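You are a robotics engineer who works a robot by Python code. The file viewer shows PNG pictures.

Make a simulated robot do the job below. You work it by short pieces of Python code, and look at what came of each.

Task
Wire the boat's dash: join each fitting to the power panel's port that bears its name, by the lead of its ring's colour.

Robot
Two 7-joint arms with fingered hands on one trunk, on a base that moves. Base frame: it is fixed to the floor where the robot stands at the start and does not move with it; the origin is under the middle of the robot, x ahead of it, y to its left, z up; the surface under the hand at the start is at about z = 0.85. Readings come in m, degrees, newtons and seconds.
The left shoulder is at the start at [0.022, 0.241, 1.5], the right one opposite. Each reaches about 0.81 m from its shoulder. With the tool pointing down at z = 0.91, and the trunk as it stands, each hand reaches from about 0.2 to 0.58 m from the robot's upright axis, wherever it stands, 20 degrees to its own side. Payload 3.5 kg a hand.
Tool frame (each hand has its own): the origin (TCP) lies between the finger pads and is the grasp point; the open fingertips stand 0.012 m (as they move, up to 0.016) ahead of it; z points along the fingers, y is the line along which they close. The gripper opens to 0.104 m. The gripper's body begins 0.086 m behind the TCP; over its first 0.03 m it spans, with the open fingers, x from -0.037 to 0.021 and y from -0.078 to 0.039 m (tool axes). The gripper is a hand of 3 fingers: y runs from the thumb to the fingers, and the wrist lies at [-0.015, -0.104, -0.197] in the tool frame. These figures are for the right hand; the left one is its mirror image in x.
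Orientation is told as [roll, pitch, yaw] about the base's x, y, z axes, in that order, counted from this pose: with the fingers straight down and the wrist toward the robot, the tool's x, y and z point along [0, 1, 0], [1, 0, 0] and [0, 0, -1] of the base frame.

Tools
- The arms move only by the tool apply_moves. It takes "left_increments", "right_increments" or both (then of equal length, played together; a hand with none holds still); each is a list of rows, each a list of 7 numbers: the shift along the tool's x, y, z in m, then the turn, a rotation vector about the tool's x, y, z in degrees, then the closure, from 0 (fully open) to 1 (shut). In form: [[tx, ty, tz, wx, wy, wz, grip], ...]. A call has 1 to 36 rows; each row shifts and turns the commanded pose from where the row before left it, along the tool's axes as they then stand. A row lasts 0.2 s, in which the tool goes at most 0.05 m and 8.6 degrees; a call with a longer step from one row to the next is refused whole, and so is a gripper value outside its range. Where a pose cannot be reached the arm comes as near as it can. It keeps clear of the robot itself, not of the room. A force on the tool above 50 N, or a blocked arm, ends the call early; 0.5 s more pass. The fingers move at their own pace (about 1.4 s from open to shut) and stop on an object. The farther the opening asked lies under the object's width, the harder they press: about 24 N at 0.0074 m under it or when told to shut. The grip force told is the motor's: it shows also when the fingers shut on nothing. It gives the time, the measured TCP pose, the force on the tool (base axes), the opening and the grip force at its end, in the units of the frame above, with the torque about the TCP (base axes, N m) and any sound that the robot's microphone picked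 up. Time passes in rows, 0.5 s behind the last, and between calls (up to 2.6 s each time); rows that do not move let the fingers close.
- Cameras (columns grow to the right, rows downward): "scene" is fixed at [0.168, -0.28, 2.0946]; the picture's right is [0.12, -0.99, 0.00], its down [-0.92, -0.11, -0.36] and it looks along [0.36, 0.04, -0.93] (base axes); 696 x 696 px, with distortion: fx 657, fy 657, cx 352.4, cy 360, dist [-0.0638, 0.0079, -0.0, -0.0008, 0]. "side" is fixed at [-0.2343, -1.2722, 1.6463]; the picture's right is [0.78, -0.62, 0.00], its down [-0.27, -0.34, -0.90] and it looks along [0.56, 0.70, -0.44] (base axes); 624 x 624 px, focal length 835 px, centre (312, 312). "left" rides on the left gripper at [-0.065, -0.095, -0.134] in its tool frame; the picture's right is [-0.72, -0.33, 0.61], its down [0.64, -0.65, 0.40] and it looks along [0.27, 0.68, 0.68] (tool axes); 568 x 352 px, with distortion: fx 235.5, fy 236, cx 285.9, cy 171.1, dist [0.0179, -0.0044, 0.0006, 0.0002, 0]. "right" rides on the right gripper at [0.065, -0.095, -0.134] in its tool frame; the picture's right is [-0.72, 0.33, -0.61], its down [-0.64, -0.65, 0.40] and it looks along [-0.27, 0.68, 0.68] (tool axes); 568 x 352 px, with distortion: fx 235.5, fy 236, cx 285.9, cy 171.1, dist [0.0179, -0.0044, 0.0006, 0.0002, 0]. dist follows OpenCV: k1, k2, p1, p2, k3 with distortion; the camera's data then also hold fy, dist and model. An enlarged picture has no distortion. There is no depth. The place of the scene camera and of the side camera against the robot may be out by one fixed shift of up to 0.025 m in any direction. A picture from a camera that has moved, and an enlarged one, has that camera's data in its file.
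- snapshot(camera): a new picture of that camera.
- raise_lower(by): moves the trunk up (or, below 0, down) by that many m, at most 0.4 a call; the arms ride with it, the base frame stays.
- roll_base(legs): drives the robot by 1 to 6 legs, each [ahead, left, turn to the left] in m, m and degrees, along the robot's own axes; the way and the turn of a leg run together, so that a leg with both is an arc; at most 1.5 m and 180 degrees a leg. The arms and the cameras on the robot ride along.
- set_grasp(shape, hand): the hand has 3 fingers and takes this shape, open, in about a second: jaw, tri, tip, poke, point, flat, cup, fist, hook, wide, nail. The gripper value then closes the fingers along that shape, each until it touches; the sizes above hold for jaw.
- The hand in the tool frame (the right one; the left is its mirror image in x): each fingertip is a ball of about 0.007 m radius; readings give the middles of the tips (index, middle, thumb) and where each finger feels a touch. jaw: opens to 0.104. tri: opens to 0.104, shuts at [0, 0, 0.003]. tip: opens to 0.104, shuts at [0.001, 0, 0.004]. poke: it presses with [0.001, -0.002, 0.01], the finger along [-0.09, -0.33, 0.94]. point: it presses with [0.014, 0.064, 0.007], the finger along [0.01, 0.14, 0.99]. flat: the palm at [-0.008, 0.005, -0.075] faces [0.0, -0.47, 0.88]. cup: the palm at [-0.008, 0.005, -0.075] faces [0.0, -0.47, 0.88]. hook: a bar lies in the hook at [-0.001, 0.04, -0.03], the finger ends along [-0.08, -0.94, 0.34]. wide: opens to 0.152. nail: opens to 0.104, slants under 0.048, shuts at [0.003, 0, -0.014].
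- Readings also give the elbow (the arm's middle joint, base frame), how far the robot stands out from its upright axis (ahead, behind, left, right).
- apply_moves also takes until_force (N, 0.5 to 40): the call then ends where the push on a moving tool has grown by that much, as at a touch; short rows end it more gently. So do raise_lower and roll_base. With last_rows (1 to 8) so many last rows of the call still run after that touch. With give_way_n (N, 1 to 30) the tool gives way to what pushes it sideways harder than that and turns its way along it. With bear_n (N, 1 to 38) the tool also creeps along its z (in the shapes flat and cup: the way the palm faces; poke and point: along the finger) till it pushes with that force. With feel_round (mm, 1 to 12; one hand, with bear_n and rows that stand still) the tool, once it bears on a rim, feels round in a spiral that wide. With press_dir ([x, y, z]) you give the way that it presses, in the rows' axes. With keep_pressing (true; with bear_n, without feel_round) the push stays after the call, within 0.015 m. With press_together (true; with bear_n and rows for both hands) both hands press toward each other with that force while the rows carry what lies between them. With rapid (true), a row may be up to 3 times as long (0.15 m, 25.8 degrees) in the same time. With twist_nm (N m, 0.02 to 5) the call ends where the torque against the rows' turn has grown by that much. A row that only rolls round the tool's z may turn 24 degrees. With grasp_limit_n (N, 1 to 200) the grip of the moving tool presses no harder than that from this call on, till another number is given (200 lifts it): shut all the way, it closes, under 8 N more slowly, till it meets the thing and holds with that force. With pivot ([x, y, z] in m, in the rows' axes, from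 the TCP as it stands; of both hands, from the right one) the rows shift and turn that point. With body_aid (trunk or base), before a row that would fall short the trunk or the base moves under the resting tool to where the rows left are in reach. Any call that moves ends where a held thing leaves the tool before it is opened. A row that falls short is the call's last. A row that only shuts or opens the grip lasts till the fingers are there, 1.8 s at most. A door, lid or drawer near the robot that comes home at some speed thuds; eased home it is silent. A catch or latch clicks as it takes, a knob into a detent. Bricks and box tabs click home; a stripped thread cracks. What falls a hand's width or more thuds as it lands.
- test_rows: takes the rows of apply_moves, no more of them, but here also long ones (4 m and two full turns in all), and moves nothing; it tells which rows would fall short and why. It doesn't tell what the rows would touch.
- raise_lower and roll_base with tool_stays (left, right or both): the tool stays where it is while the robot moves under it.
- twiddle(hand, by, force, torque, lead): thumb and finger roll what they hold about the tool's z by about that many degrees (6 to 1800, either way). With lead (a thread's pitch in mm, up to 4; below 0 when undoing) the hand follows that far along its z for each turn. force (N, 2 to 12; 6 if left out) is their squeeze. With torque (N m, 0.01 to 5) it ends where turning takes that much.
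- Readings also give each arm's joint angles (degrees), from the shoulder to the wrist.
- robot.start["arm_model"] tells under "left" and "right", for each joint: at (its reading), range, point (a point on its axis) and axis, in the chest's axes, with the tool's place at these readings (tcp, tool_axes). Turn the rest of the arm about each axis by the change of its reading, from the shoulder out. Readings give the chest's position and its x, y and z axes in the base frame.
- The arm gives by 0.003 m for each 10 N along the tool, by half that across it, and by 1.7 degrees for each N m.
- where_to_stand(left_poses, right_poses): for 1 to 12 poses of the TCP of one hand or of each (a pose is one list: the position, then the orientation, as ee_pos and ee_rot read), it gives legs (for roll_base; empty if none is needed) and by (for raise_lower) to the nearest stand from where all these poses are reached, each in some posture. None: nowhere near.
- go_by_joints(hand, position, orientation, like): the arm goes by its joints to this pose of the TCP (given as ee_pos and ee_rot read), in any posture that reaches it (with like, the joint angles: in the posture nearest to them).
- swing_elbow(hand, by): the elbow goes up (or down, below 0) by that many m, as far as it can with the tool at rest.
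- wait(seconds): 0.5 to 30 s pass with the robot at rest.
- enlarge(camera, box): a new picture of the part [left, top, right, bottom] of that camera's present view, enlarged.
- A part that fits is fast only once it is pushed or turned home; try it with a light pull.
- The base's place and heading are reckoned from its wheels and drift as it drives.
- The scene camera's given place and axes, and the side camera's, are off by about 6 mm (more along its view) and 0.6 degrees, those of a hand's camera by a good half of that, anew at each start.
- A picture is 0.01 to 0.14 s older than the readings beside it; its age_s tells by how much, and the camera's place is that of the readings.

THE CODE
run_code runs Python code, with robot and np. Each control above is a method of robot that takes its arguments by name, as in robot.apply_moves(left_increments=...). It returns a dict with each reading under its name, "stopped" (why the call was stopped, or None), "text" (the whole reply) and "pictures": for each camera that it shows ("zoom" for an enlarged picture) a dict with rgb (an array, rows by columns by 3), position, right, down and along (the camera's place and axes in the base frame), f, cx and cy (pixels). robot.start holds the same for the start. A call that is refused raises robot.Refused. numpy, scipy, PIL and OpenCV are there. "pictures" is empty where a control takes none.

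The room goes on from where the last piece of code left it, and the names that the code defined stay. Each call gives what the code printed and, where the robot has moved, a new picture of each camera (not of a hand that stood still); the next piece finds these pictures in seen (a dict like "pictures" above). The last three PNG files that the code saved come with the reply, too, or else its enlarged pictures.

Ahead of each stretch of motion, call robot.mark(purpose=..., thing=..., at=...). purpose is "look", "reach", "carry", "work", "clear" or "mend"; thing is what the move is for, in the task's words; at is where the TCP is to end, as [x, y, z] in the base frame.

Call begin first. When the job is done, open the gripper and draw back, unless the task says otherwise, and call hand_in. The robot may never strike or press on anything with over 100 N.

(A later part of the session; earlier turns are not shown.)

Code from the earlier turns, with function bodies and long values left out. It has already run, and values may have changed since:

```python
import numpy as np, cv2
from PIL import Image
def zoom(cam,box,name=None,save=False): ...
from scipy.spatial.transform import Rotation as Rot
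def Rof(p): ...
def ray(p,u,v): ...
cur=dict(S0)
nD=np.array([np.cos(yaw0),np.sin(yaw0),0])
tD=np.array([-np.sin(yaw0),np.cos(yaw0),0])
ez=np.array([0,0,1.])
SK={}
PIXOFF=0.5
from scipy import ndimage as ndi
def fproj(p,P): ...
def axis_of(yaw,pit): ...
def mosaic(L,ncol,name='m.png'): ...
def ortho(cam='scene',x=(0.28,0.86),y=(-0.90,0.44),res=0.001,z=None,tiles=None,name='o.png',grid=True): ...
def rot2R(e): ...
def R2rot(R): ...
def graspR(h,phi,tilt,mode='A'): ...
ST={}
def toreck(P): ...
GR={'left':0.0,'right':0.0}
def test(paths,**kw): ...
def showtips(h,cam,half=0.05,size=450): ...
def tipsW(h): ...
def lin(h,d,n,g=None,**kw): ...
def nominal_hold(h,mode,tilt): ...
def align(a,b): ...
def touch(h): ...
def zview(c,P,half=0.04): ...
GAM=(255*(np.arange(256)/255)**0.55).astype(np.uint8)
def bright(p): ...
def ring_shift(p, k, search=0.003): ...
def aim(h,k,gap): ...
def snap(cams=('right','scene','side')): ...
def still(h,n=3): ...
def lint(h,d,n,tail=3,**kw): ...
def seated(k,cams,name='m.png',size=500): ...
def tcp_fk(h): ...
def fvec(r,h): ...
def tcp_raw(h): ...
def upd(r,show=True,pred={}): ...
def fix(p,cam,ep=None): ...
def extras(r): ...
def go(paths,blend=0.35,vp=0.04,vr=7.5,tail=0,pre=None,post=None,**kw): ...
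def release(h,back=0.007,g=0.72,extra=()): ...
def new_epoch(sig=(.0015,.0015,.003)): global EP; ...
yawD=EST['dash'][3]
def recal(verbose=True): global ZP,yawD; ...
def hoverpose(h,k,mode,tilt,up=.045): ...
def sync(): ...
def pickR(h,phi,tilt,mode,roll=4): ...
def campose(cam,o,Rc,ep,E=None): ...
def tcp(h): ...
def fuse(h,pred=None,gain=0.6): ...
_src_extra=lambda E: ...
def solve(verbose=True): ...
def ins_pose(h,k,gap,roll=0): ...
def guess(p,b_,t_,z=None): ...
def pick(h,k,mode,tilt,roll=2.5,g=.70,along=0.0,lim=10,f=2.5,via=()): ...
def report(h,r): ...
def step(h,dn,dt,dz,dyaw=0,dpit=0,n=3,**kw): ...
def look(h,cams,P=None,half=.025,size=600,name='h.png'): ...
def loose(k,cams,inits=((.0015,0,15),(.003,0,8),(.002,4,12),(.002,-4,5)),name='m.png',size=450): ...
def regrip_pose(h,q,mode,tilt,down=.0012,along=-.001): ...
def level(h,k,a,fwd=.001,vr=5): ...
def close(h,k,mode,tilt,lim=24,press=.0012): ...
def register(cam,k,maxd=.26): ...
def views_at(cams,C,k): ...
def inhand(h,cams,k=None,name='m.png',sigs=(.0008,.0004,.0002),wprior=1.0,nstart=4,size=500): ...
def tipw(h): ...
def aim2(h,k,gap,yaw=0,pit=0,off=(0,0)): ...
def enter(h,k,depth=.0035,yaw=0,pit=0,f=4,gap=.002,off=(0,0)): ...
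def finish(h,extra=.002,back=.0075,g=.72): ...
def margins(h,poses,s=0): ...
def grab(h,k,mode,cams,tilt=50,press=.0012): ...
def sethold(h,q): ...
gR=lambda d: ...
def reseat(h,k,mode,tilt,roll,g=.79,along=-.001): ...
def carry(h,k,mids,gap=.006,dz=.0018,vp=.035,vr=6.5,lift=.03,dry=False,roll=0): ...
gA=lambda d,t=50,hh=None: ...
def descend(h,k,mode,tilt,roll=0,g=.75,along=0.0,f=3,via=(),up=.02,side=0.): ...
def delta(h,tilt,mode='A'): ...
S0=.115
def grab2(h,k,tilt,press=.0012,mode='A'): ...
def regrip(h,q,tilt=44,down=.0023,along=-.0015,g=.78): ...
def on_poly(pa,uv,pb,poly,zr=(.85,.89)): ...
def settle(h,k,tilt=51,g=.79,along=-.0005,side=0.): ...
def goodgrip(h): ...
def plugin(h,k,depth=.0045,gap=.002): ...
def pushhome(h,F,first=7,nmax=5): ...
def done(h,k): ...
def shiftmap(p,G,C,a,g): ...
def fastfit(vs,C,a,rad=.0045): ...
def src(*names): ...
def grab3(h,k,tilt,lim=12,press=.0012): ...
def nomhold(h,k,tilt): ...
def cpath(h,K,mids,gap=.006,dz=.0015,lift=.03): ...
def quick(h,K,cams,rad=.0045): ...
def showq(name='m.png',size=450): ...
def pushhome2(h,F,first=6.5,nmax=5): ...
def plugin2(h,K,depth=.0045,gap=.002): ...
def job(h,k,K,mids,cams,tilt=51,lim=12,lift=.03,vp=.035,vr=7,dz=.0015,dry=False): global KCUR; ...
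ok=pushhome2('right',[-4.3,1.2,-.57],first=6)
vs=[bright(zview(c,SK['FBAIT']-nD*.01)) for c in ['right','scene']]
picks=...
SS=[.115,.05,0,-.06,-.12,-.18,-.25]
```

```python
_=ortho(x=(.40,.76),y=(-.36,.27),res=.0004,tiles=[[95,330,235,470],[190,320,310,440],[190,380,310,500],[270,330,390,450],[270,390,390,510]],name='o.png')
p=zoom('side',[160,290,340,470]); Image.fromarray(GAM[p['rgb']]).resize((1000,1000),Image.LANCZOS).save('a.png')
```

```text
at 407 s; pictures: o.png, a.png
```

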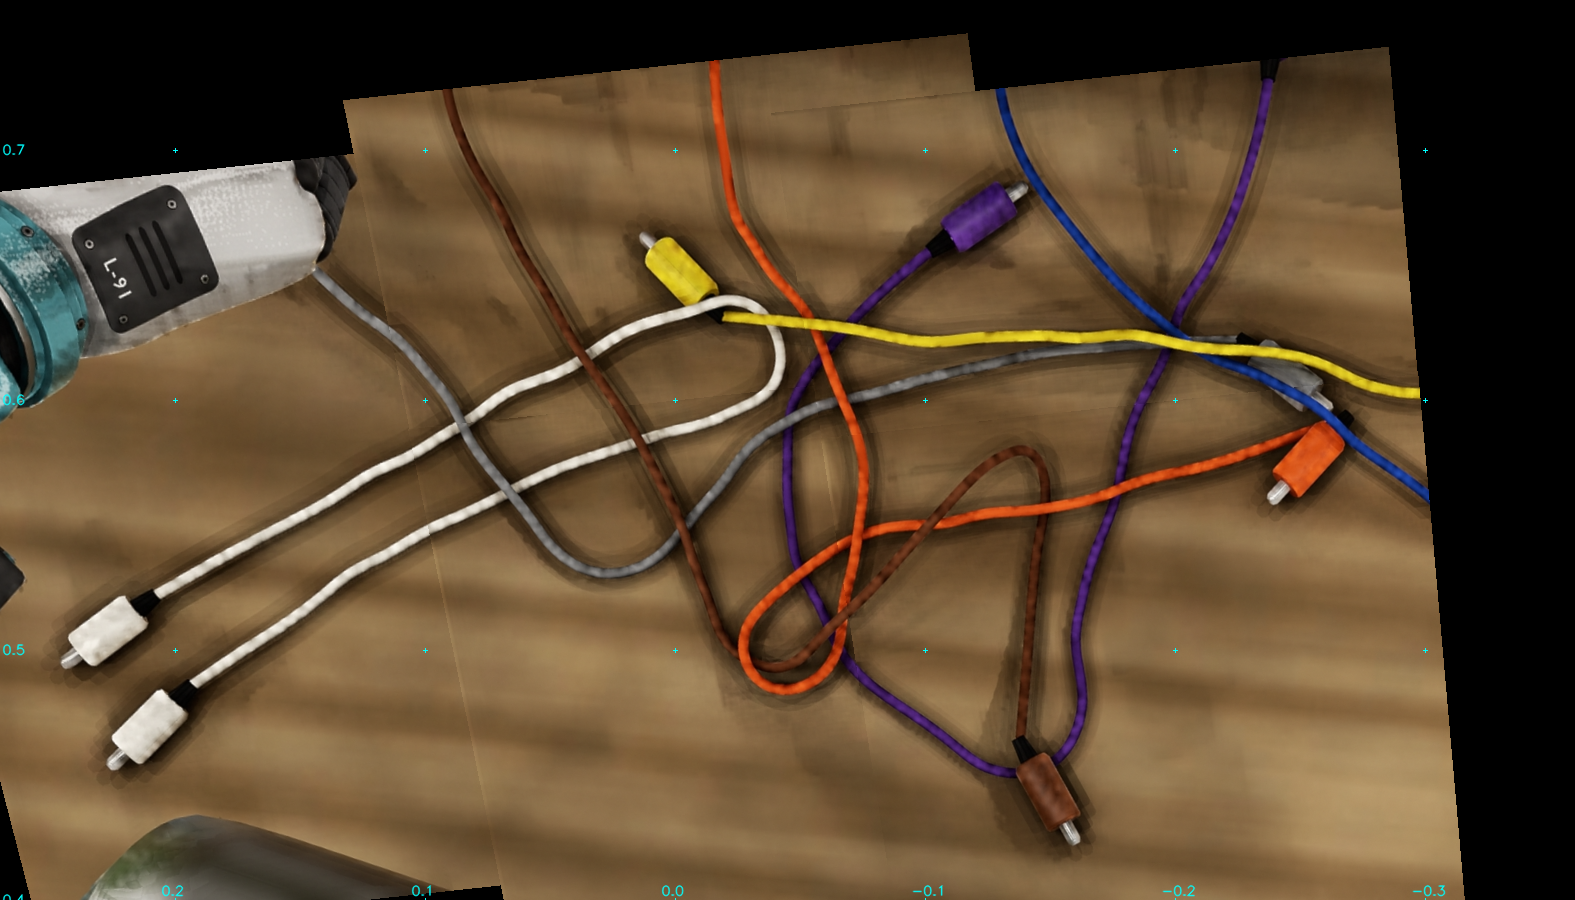

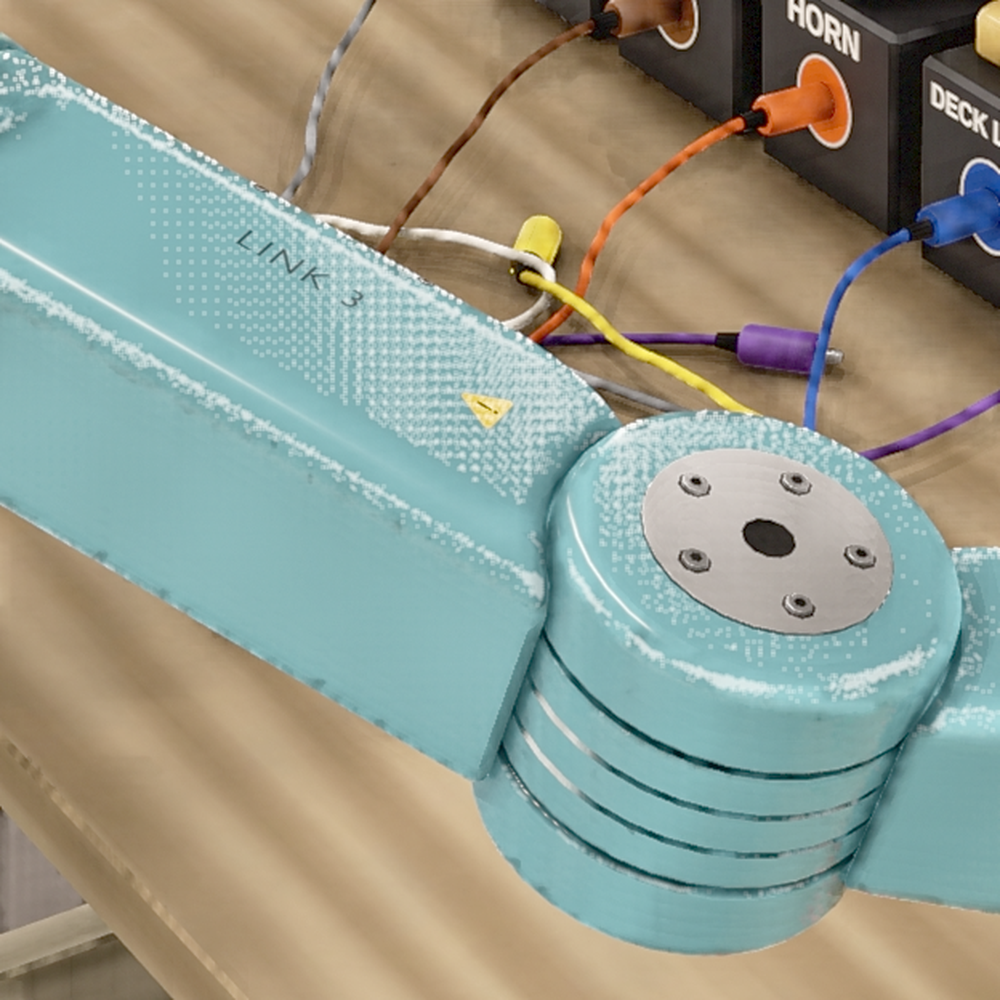

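```python
snap(['left','scene','side'])
Pc=np.array([.628,-.065,.858])
V={c:zview(c,Pc,.07) for c in ['scene','side','left']}
def colmask(p,name):
    hsv=cv2.cvtColor(GAM[p['rgb']],cv2.COLOR_RGB2HSV).astype(float); H,S,Vv=hsv[...,0]*2,hsv[...,1]/255,hsv[...,2]/255
    if name=='yellow': return (H>44)&(H<66)&(S>.6)&(Vv>.5)
out=[]
M={c:ndi.gaussian_filter(colmask(V[c],'yellow').astype(np.float32),2) for c in V}
for y in np.arange(-.025,-.125,-.01):
    xs=np.arange(.61,.65,.0003); zs=np.arange(.848,.875,.0003); X,Z=np.meshgrid(xs,zs,indexing='ij'); P=np.stack([X,np.full_like(X,y),Z],-1)
    sc={}
    for c in V:
        uv=fproj(V[c],P)-PIXOFF; sc[c]=ndi.map_coordinates(M[c],[uv[...,1],uv[...,0]],order=1)
    res=[]
    for pair in [('scene','side'),('scene','left')]:
        w=sc[pair[0]]*sc[pair[1]]
        res.append((round((w*X).sum()/w.sum(),4),round(((w*Z).sum()/w.sum()-.85)*1000,1)) if w.sum()>1 else None)
    print(round(y,3),res)
mosaic([cv2.resize(GAM[V[c]['rgb']],(600,int(600*V[c]['rgb'].shape[0]/V[c]['rgb'].shape[1]))) if c!='left' else cv2.copyMakeBorder(cv2.resize(GAM[V[c]['rgb']],(600,372)),0,228,0,0,0) for c in V],3)
```

```text
-0.025 [(np.float64(0.6316), np.float64(8.9)), (np.float64(0.6297), np.float64(13.4))]
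-0.035 [(np.float64(0.629), np.float64(12.2)), (np.float64(0.6281), np.float64(15.2))]
-0.045 [(np.float64(0.6282), np.float64(13.3)), (np.float64(0.6268), np.float64(17.2))]
-0.055 [(np.float64(0.626), np.float64(15.8)), (np.float64(0.6252), np.float64(18.7))]
-0.065 [(np.float64(0.6255), np.float64(15.5)), (np.float64(0.6241), np.float64(19.4))]
-0.075 [(np.float64(0.6234), np.float64(16.5)), (np.float64(0.6222), np.float64(20.2))]
-0.085 [(np.float64(0.6218), np.float64(16.3)), (np.float64(0.6206), np.float64(19.9))]
-0.095 [(np.float64(0.6194), np.float64(17.1)), (np.float64(0.6186), np.float64(20.2))]
-0.105 [(np.float64(0.6186), np.float64(17.4)), (np.float64(0.6184), np.float64(19.2))]
-0.115 [(np.float64(0.6188), np.float64(18.1)), (np.float64(0.6194), np.float64(18.0))]
at 407 s; pictures: m.png
```

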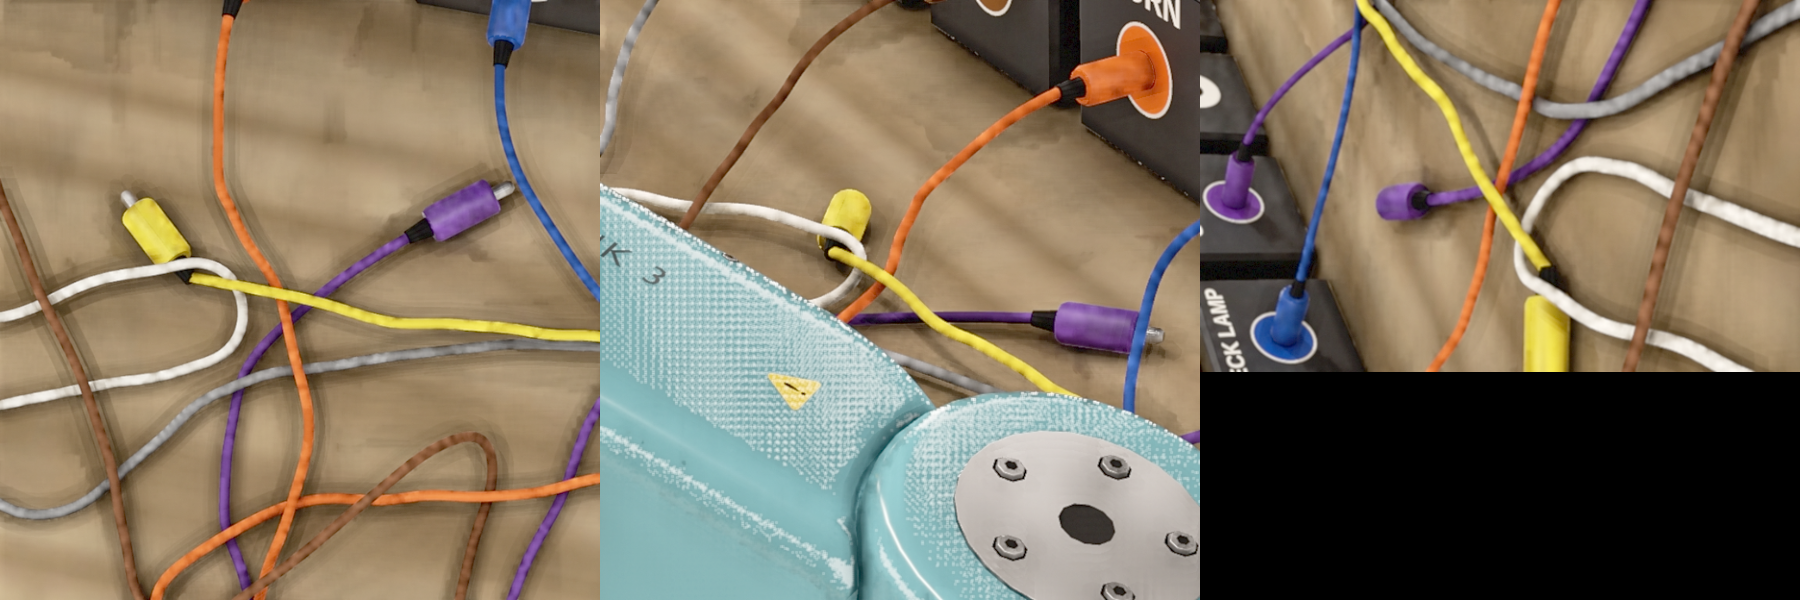

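```python
def here(hh,P,R,s):
    P2=np.array(P)+tD*(S0-s); pose=[*map(float,toreck(P2)),*map(float,R2rot(R))]
    r=robot.where_to_stand(**{hh+'_poses':[pose]}); return 'ok' if r.get('legs')==[] and abs(r.get('by') or 0)<.01 else 'no'
print(S0, robot.where_to_stand(right_poses=[[*map(float,toreck(tcp('right')[0])),*map(float,R2rot(tcp('right')[1]))]]))
for hh,ds in [('left',[-30,0,30,60,90]),('right',[-90,-60,-30,0,30])]:
    for p in [(.48,-.33),(.50,-.42)]:
        print(hh,p,[(d,margins(hh,[(np.r_[p,.86],graspR(hh,np.radians(d),51,'A'))],-.18)[0],here(hh,np.r_[p,.86],graspR(hh,np.radians(d),51,'A'),-.18)) for d in ds])
for s in [.115,0,-.18,-.25,-.35,-.5,-.6]:
    print(s,'red2',[(hh,here(hh,[.362,-.535,.86],graspR(hh,np.radians(139),51,'A'),s)) for hh in ['left','right']],'blue2',here('right',[.62,-.61,.86],graspR('right',np.radians(-115),51,'A'),s))
```

```text
0.115 {'stopped': None, 'text': 'legs: []\nby: -0.2', 'legs': [], 'by': -0.2, 'pictures': {}}
left (0.48, -0.33) [(-30, 14, 'ok'), (0, 7, 'ok'), (30, 13, 'no'), (60, 18, 'no'), (90, 3, 'no')]
left (0.5, -0.42) [(-30, 23, 'ok'), (0, 19, 'ok'), (30, 21, 'no'), (60, 7, 'ok'), (90, -57, 'no')]
right (0.48, -0.33) [(-90, -93, 'no'), (-60, 5, 'ok'), (-30, 21, 'no'), (0, 21, 'ok'), (30, 26, 'ok')]
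right (0.5, -0.42) [(-90, 3, 'no'), (-60, 17, 'ok'), (-30, 19, 'ok'), (0, 15, 'ok'), (30, 25, 'ok')]
0.115 red2 [('left', 'no'), ('right', 'ok')] blue2 ok
0 red2 [('left', 'no'), ('right', 'ok')] blue2 ok
-0.18 red2 [('left', 'no'), ('right', 'ok')] blue2 no
-0.25 red2 [('left', 'no'), ('right', 'ok')] blue2 no
-0.35 red2 [('left', 'no'), ('right', 'no')] blue2 no
-0.5 red2 [('left', 'ok'), ('right', 'no')] blue2 no
-0.6 red2 [('left', 'no'), ('right', 'no')] blue2 no
at 407 s; pictures: scene, side
```

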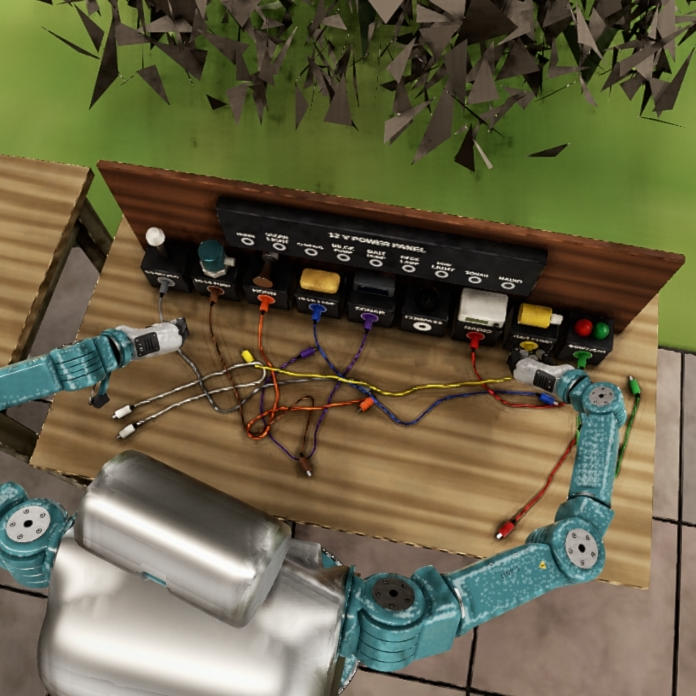

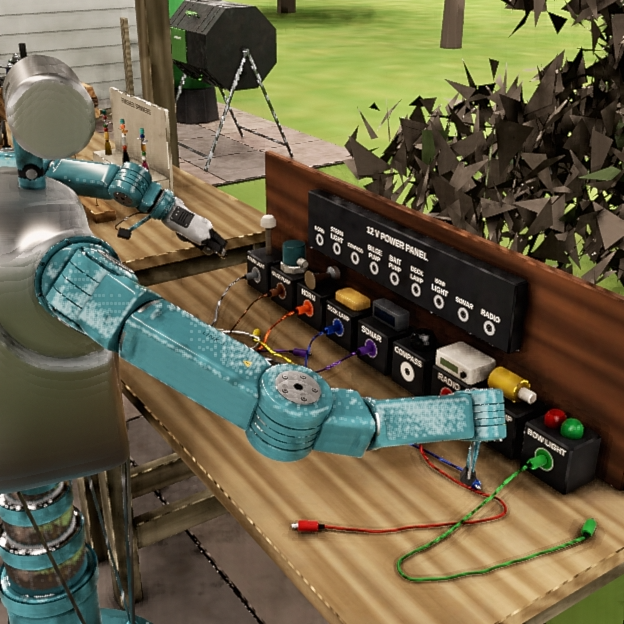

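```python
h='right'; P,R=tcp(h)
Cc=np.array([.6215,-.083,.8675]); Rc=gA(-100,8)
G=Cc-Rc@np.array([0,-.0005,.002])
path=[(P-nD*.022+ez*.035,R,.74),(np.array([.62,-.40,.985]),gA(-45,35),.8),(G+ez*.06+np.array([0,-.01,0]),Rc,.85),(G+ez*.015,Rc,.85),(G,Rc,.85)]
rt=test({h:path},vp=.04,vr=7)
if 'every row is in reach' in rt['text']:
    robot.mark(purpose='reach',thing='yellow lead: its free end, threaded through the white lead',at=toreck(G))
    r=go({h:path},vp=.04,vr=7,tail=1)
    print(ST[h+'_fingertips'],ST.get(h+'_touch'))
    mosaic([cv2.resize(GAM[zview(c,Cc,.05)['rgb']],(600,600 if c!='right' else 372)) if c!='right' else cv2.copyMakeBorder(cv2.resize(GAM[zview(c,Cc,.04)['rgb']],(600,372)),0,228,0,0,0) for c in ['scene','right']],2)
```

```text
20 rows: every row is in reach | right fingertips at the last pose, as now bent (base frame): [[0.644, -0.085, 0.865], [0.619, -0.082, 0.918], [0.601, -0.077, 0.866]]
right t 411.2 P [ 0.6221 -0.0823  0.8694] rot [-7.8  0.  -9.8] F [0.0, 0.0, 0.4] open 0.0153 grip 0.1 q [67.1, 1.3, -80.1, 89.7, 21.0, -101.3, 79.2] stop: None
   err mm [ 0.1  0.5 -0.1] deg [ 0.2  -0.03  0.2 ] 21 rows; elbow [0.4456, -0.3165, 1.0451]
[[0.0014, 0.0151, 0.0046], [-0.0084, -0.0048, -0.0467], [0.0007, -0.0162, 0.0029]] None
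at 411 s; pictures: scene, right, side, m.png
```

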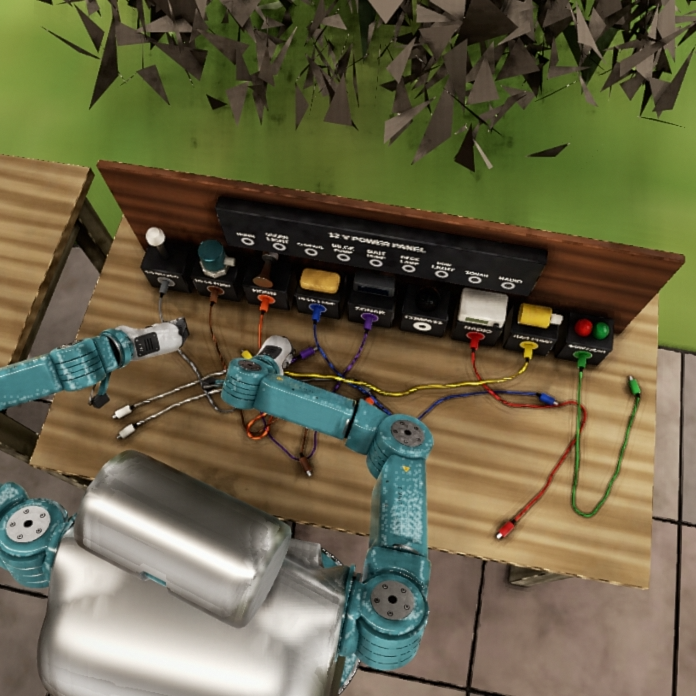

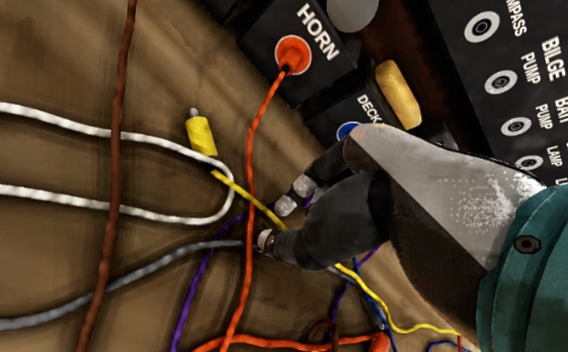

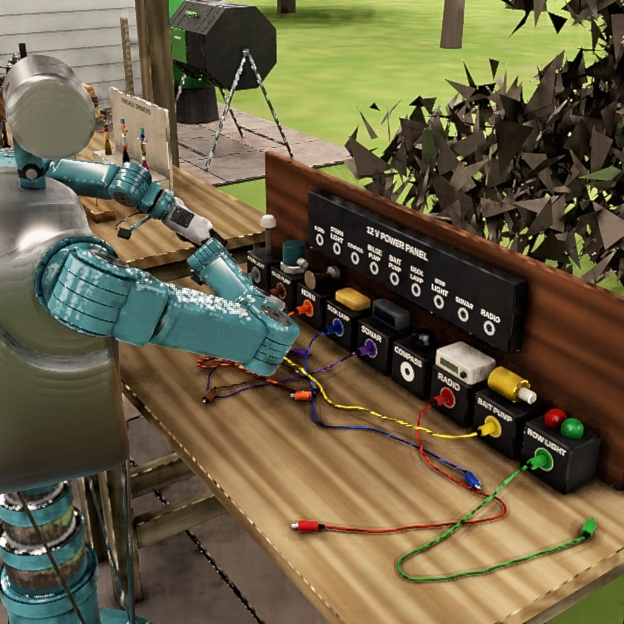

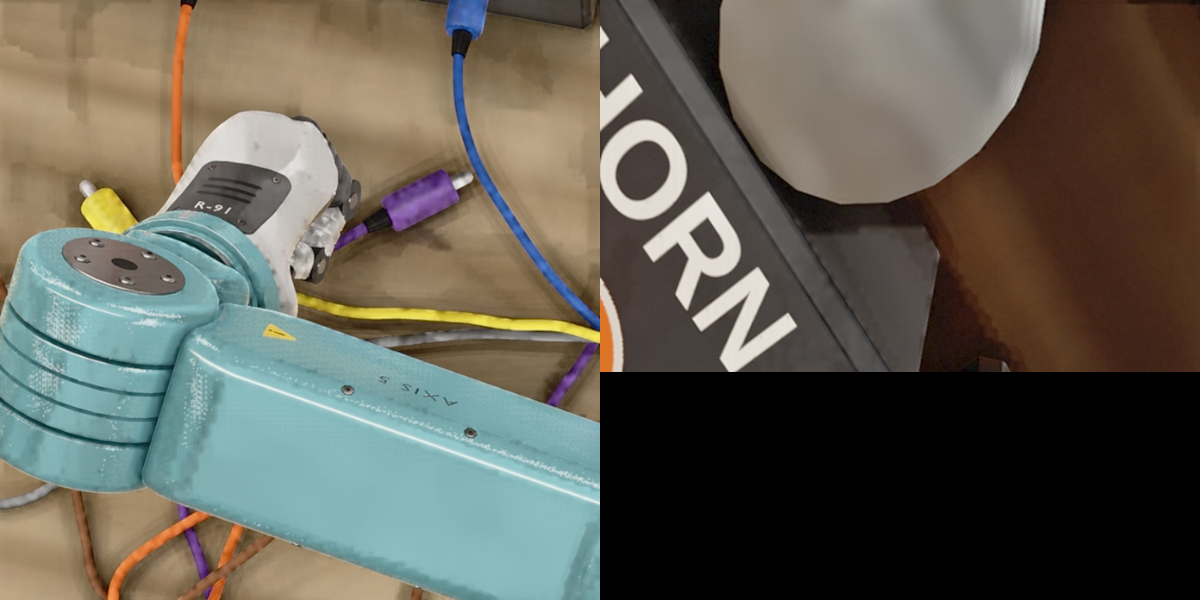

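```python
snap(['left','right'])
MOUNT={}
for c in ['left','right']:
    P=np.array(ST[c+'_ee_pos']); R=rot2R(ST[c+'_ee_rot']); p=cur[c]
    MOUNT[c]=dict(position=R.T@(np.array(p['position'])-P),**{k:R.T@np.array(p[k]) for k in('right','down','along')}); print(c,MOUNT[c]['position'])
def posecam(c):
    if c not in MOUNT: return
    P=np.array(ST[c+'_ee_pos']); R=rot2R(ST[c+'_ee_rot']); p=dict(cur[c]); m=MOUNT[c]
    p['position']=P+R@m['position']
    for k in('right','down','along'): p[k]=R@m[k]
    cur[c]=p
_upd0=globals().get('_upd0',upd)
def upd(r,show=True,pred={}):
    _upd0(r,show,pred)
    for c in('left','right'): posecam(c)
    return r
def view(cams,P,half=.04,size=600,name='m.png'):
    L=[]
    for c in cams:
        a=GAM[zview(c,np.array(P),half)['rgb']]; hh=int(size*a.shape[0]/a.shape[1]); L.append(cv2.copyMakeBorder(cv2.resize(a,(size,hh)),0,size-hh,0,0,0))
    mosaic(L,len(L),name)
view(['right','left'],Cc,.03,800)
```

```text
left [-0.0644 -0.0947 -0.1341]
right [ 0.0649 -0.0936 -0.1344]
at 411 s; pictures: m.png
```

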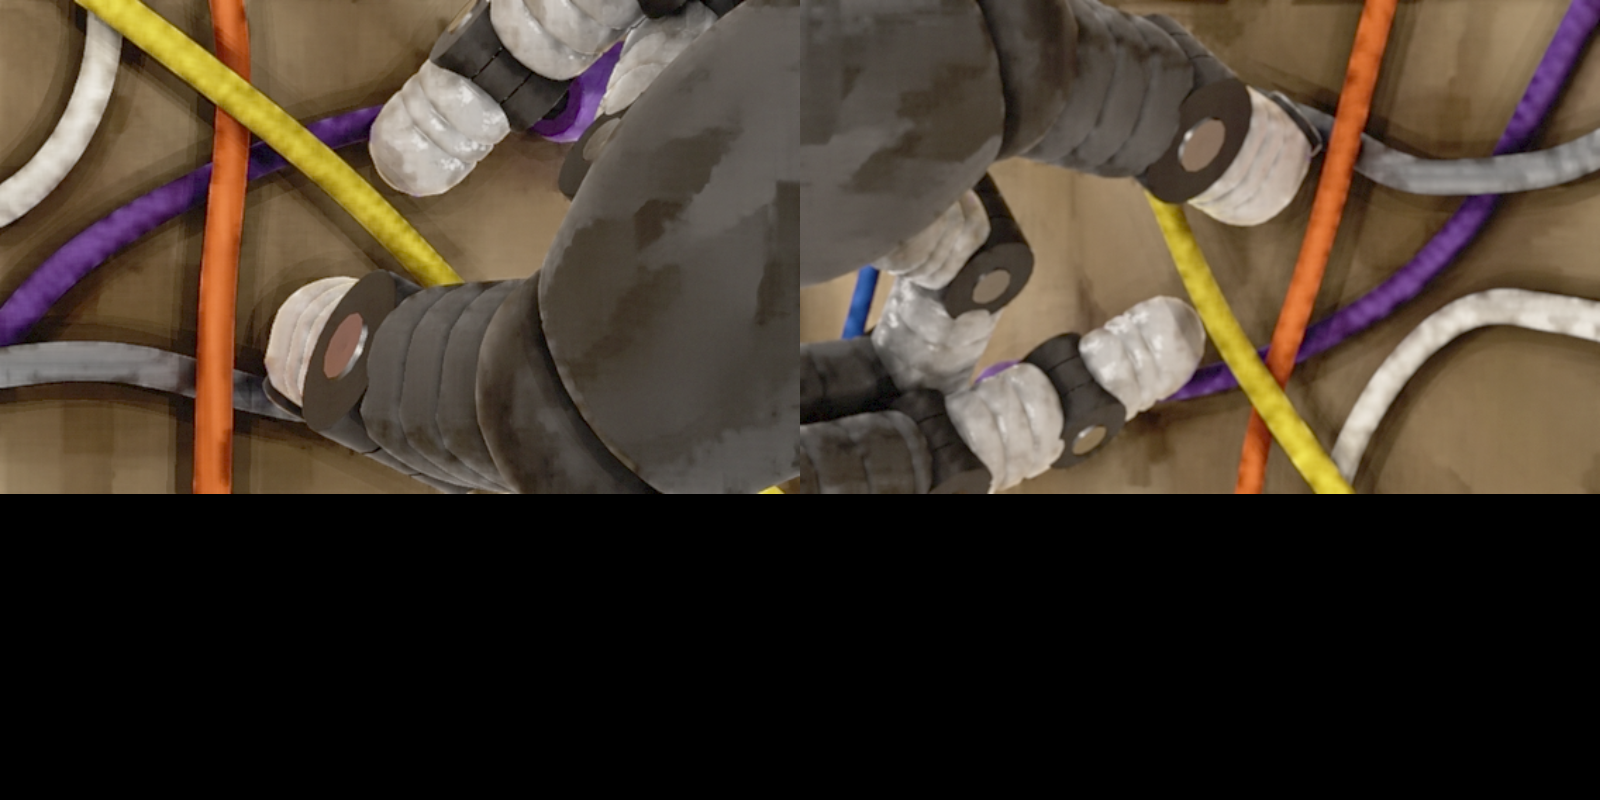

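```python
h='right'; P,R=tcp(h)
path=[(P+np.array([-.004,0,.05]),R,1.),(P+np.array([-.015,-.01,.125]),R,1.)]
rt=test({h:path},vp=.018)
robot.mark(purpose='carry',thing='yellow lead: lift its free end out of the white lead',at=toreck(path[-1][0]))
r=upd(robot.apply_moves(right_increments=[[0,0,0,0,0,0,1.]]*2,grasp_limit_n=12),False); GR[h]=1.; print(ST[h+'_fingertips'],ST.get(h+'_touch'),ST[h+'_opening'])
r=go({h:path},vp=.018); print(ST[h+'_fingertips'],ST.get(h+'_touch'))
```

```text
9 rows: every row is in reach | right fingertips at the last pose, as now bent (base frame): [[0.623, -0.093, 0.99], [0.604, -0.092, 1.042], [0.593, -0.088, 0.991]]
[[0.0018, 0.0034, 0.0041], [-0.0091, -0.004, -0.0499], [0.0004, -0.0053, 0.0031]] None 0.0
right t 415.2 P [ 0.6064 -0.0921  0.9946] rot [-7.8 -0.1 -9.8] F [-0.2, -0.6, 0.3] open 0.0 grip 11.9 q [91.2, 4.4, -83.7, 100.8, 47.6, -108.0, 89.5] stop: None
   err mm [-0.7  0.3  0.2] deg [-0.02 -0.1  -0.  ] 9 rows; elbow [0.4825, -0.3387, 1.1626]
[[0.0018, 0.0034, 0.0041], [-0.0092, -0.0019, -0.0588], [0.0009, -0.0036, 0.0028]] None
at 416 s; pictures: scene, right, side
```

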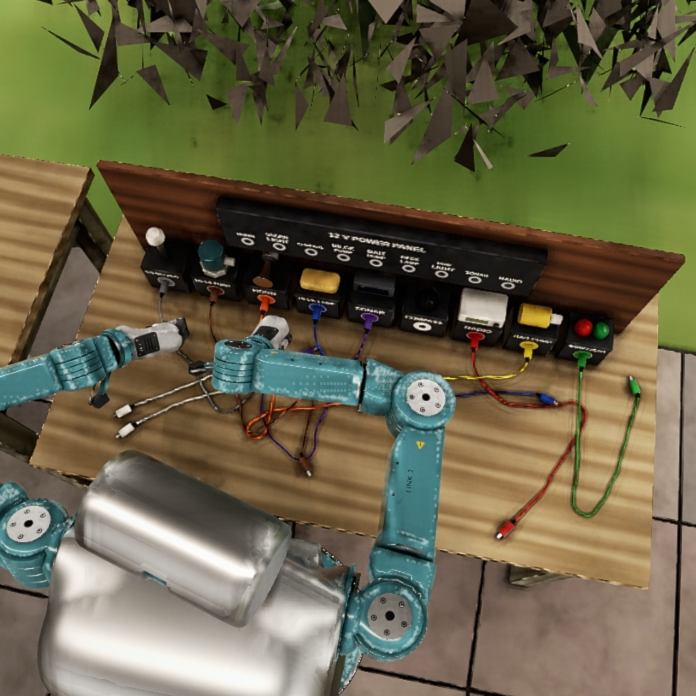

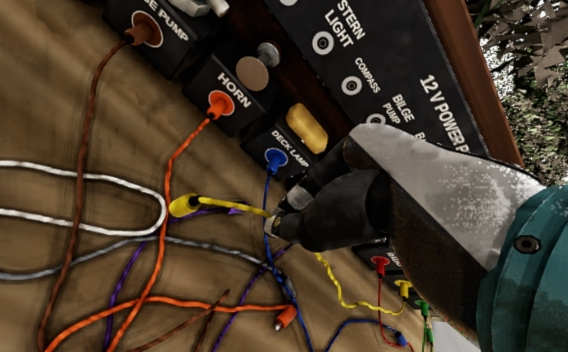

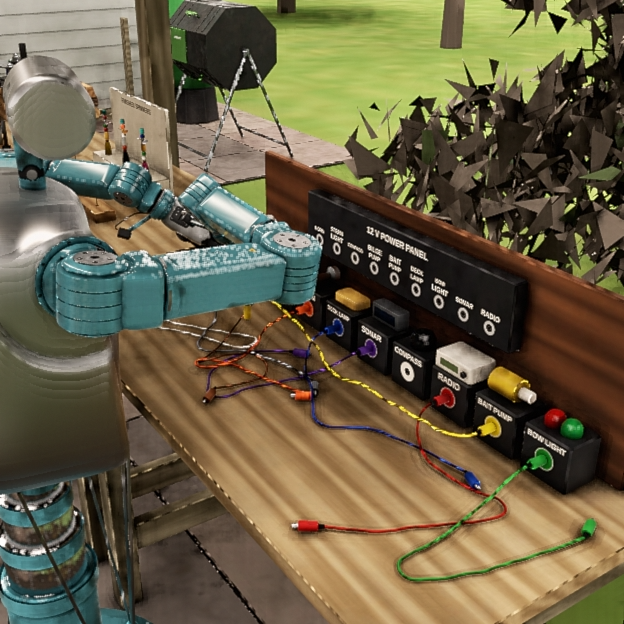

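```python
sync()
def tri2(obs):
    A=np.zeros((3,3));b=np.zeros(3)
    for c,(u,v) in obs.items():
        p=fix(cur[c],c); d=ray(p,u,v); d=np.array(d[-1] if isinstance(d,tuple) else d); d=d/np.linalg.norm(d); M=np.eye(3)-np.outer(d,d); A+=M; b+=M@p['position']
    return np.linalg.solve(A,b)
B=tri2({'side':(247,312),'right':(183,206)}); P,R=tcp(h); off=B-P; print(B,off)
R2=gA(-120,8); Rr=R2@R.T; off2=Rr@off
pin=np.array([.52,-.32,.850]); a=axis_of(np.radians(25),0)
T0=pin+ez*.023-off2            # TCP when the pin touches
print(T0)
path=[(np.array([.55,-.25,.995]),gA(-110,8),1.),(T0+ez*.012+a*.004,R2,1.),(T0-a*.008-ez*.003,R2,1.),(T0-a*.035-ez*.025,R2,1.),(np.r_[(T0-a*.06)[:2],.885],R2,1.),(np.r_[(T0-a*.07)[:2],.872],R2,1.)]
rt=test({h:path},vp=.025,vr=6)
if 'every row is in reach' in rt['text'] and -.11<off[2]<-.03 and np.hypot(*off[:2])<.08:
    robot.mark(purpose='carry',thing='yellow lead: lay its free end clear of the tangle',at=toreck(path[-1][0]))
    r=go({h:path},vp=.025,vr=6,blend=.25)
```

```text
[ 0.6034 -0.0393  0.9363] [-0.003   0.0528 -0.0583]
[ 0.5047 -0.3704  0.9315]
18 rows: right hand would fall short: row 15, 16, 17 (row 15: joint 4 at its end (1 is at the shoulder); short by 0.009 m and 0.0 degrees; the last pose is in reach with the trunk moved by 0.05 m; with body_aid the robot looks for a place from which the rows are in reach) | right fingertips at the last pose, as now bent (base frame): [[0.446, -0.399, 0.868], [0.44, -0.398, 0.932], [0.439, -0.396, 0.869]]
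at 417 s; pictures: scene, side
```

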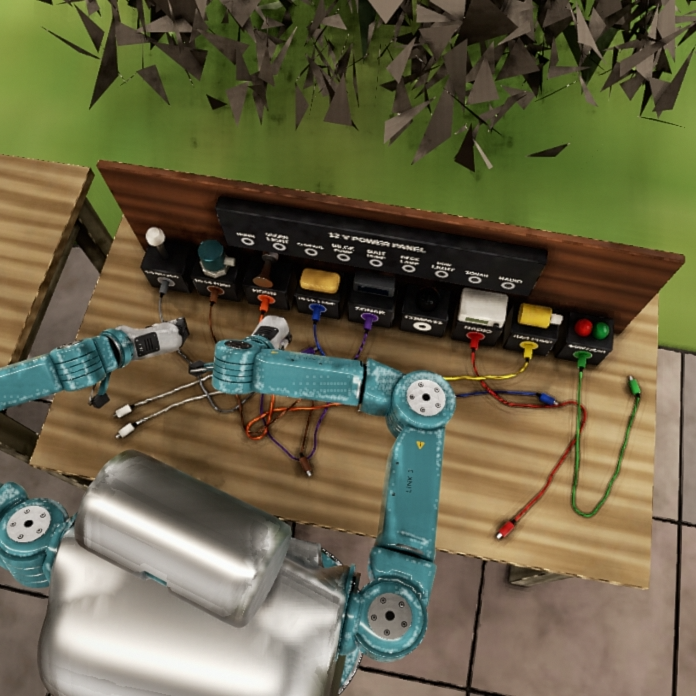

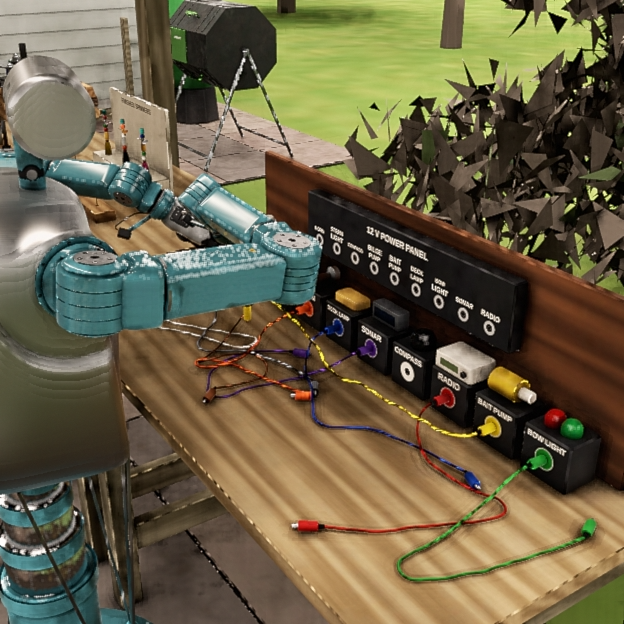

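```python
def laypath(pin,deg,R2,mid):
    P,R=tcp(h); off2=R2@R.T@off; a=axis_of(np.radians(deg),0); T0=np.r_[pin,.85]+ez*.023-off2
    return [mid,(T0+ez*.012+a*.004,R2,1.),(T0-a*.008-ez*.003,R2,1.),(T0-a*.035-ez*.025,R2,1.),(np.r_[(T0-a*.058)[:2],.885],R2,1.),(np.r_[(T0-a*.066)[:2],.872],R2,1.)]
for pin,yw,tl in [((.53,-.36),-125,8),((.535,-.38),-130,15),((.545,-.40),-130,15)]:
    path=laypath(pin,25,gA(yw,tl),(np.array([.55,-.27,.995]),gA(-110,8),1.))
    rt=test({h:path},vp=.025,vr=6,blend=.25)
    if 'every row is in reach' in rt['text']:
        robot.mark(purpose='carry',thing='yellow lead: lay its free end clear of the tangle',at=toreck(path[-1][0]))
        r=go({h:path},vp=.025,vr=6,blend=.25); print(ST[h+'_fingertips']); break
```

```text
19 rows: right hand would fall short: row 18 (row 18: joint 4 at its end (1 is at the shoulder); short by 0.011 m and 0.0 degrees; the last pose is in reach with the trunk moved by 0.05 m; with body_aid the robot looks for a place from which the rows are in reach) | right fingertips at the last pose, as now bent (base frame): [[0.455, -0.436, 0.868], [0.449, -0.434, 0.932], [0.448, -0.432, 0.87]]
20 rows: every row is in reach | right fingertips at the last pose, as now bent (base frame): [[0.461, -0.449, 0.868], [0.46, -0.441, 0.932], [0.454, -0.445, 0.869]]
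right t 421.2 P [ 0.4543 -0.4486  0.8736] rot [-15.1  -0.1 -40. ] F [0.0, -0.1, 0.5] open 0.0 grip 12.1 q [93.8, 66.0, -118.3, 139.9, 35.2, -99.6, 111.1] stop: None
   err mm [-1.9  0.5  1.6] deg [-0.14 -0.01  0.  ] 20 rows; elbow [0.3018, -0.5914, 1.1683]
[[0.0018, 0.0034, 0.0041], [-0.0092, -0.0019, -0.0588], [0.0009, -0.0036, 0.0028]]
at 421 s; pictures: scene, right, side
```

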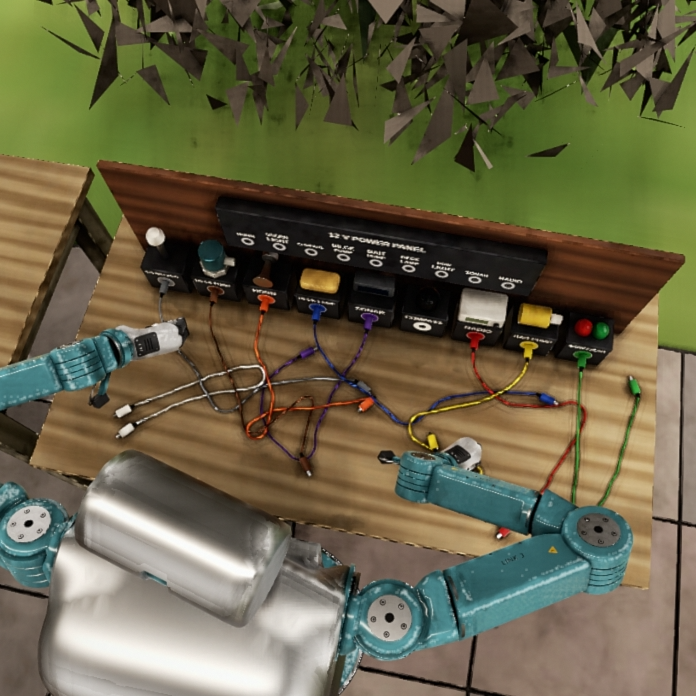

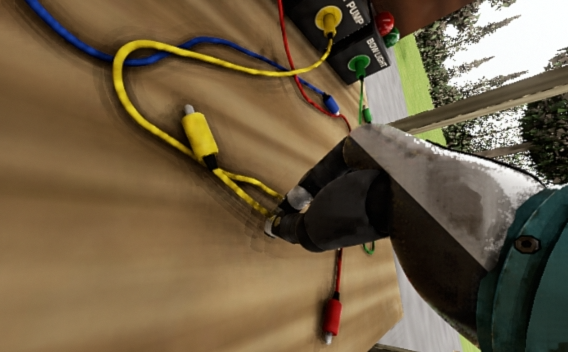

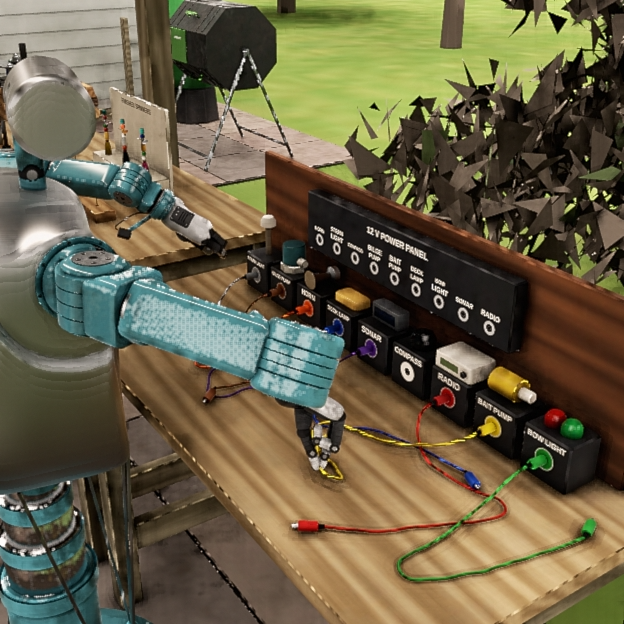

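```python
P,R=tcp(h); Pk=np.array([.53,-.45,.985])
robot.mark(purpose='clear',thing='yellow lead',at=toreck(Pk))
r=go({h:[(P+ez*.002,R,.8),(P+ez*.05+np.array([.01,0,0]),gA(-122,15),.79),(Pk,gA(-75,35),.79)]},vp=.035,vr=7)
def chain(hh,poses,s):
    # poses: list of (P,yawdeg,tilt); tested as long rows from the present pose, shifted as if the robot stood at s
    P,R=tcp(hh); rows=[]
    for Pn,d,tl in poses:
        Pn=np.array(Pn,float)+tD*(S0-s); Rn=graspR(hh,np.radians(d),tl,'A')
        rows.append([*map(float,R.T@(Pn-P)),*map(float,np.degrees(Rot.from_matrix(R.T@Rn).as_rotvec())),GR[hh]]); P,R=Pn,Rn
    t=robot.test_rows(**{hh+'_increments':rows})['text'].split('\n')[0]
    return 'ok' if 'every row' in t else t[t.find('row'):][:95]
PR=SK['PRADIO']-nD*.03
for s in [.115,0,-.1,-.18,-.25,-.32]:
    st=[.6,-.55+(s-S0)*.5,1.0]
    a=chain('right',[(st,-20,51),((.5,-.58,.95),60,51),((.362,-.535,.9),139,51),((.362,-.535,.86),139,51)],s)
    b=chain('right',[(st,-60,51),((.5,-.58,.95),-140,51),((.362,-.535,.9),-221,51),((.362,-.535,.86),-221,51)],s)
    c=chain('right',[(st,-60,51),((.62,-.61,.9),-115,51),((.62,-.61,.86),-115,51),((.62,-.5,.98),-70,51),(SK['PDECK']-nD*.01,-5,51)],s)
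    print(s,'\n red+',a,'\n red-',b,'\n blue',c)
_=ortho()
```

```text
>> right hand out of reach, approached as far as the arm can: row 7 (row 7: joint 4 at its end (1 is at the shoulder); short by 0.012 m and 7.0 degrees)
right t 423.4 P [ 0.4879 -0.4515  0.9426] rot [-21.3  -1.7 -17.8] F [-0.1, 0.7, -0.1] open 0.0217 grip 0.1 q [103.6, 71.2, -113.6, 144.0, 36.4, -95.4, 82.1] stop: None
   err mm [-42.1  -1.5 -42.4] deg [ 13.84  -2.05 -32.43] 12 rows; elbow [0.281, -0.6036, 1.1907]
0.115 
 red+ row 3 (row 3: joint 3, 6 at its end (1 is at the shoulder); short by 0.129 m and 67.0 degrees;  
 red- ok 
 blue ok
0 
 red+ ok 
 red- ok 
 blue ok
-0.1 
 red+ row 1, 3, 4 (row 1: joint 4 at its end (1 is at the shoulder); short by 0.128 m and 83.0 degree 
 red- ok 
 blue ok
-0.18 
 red+ row 1, 3, 4 (row 1: joint 4 at its end (1 is at the shoulder); short by 0.14 m and 83.0 degrees 
 red- ok 
 blue ok
-0.25 
 red+ row 1, 4 (row 1: joint 4 at its end (1 is at the shoulder); short by 0.158 m and 83.0 degrees;  
 red- ok 
 blue ok
-0.32 
 red+ row 1 (row 1: joint 4 at its end (1 is at the shoulder); short by 0.179 m and 83.0 degrees; ano 
 red- row 2, 3 (row 2: joint 2, 6 at its end (1 is at the shoulder); short by 0.014 m and 5.0 degrees 
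 blue row 3, 5 (row 3: joint 2 at its end (1 is at the shoulder); short by 0.011 m and 0.0 degrees; n
at 425 s; pictures: scene, right, side, o.png
```

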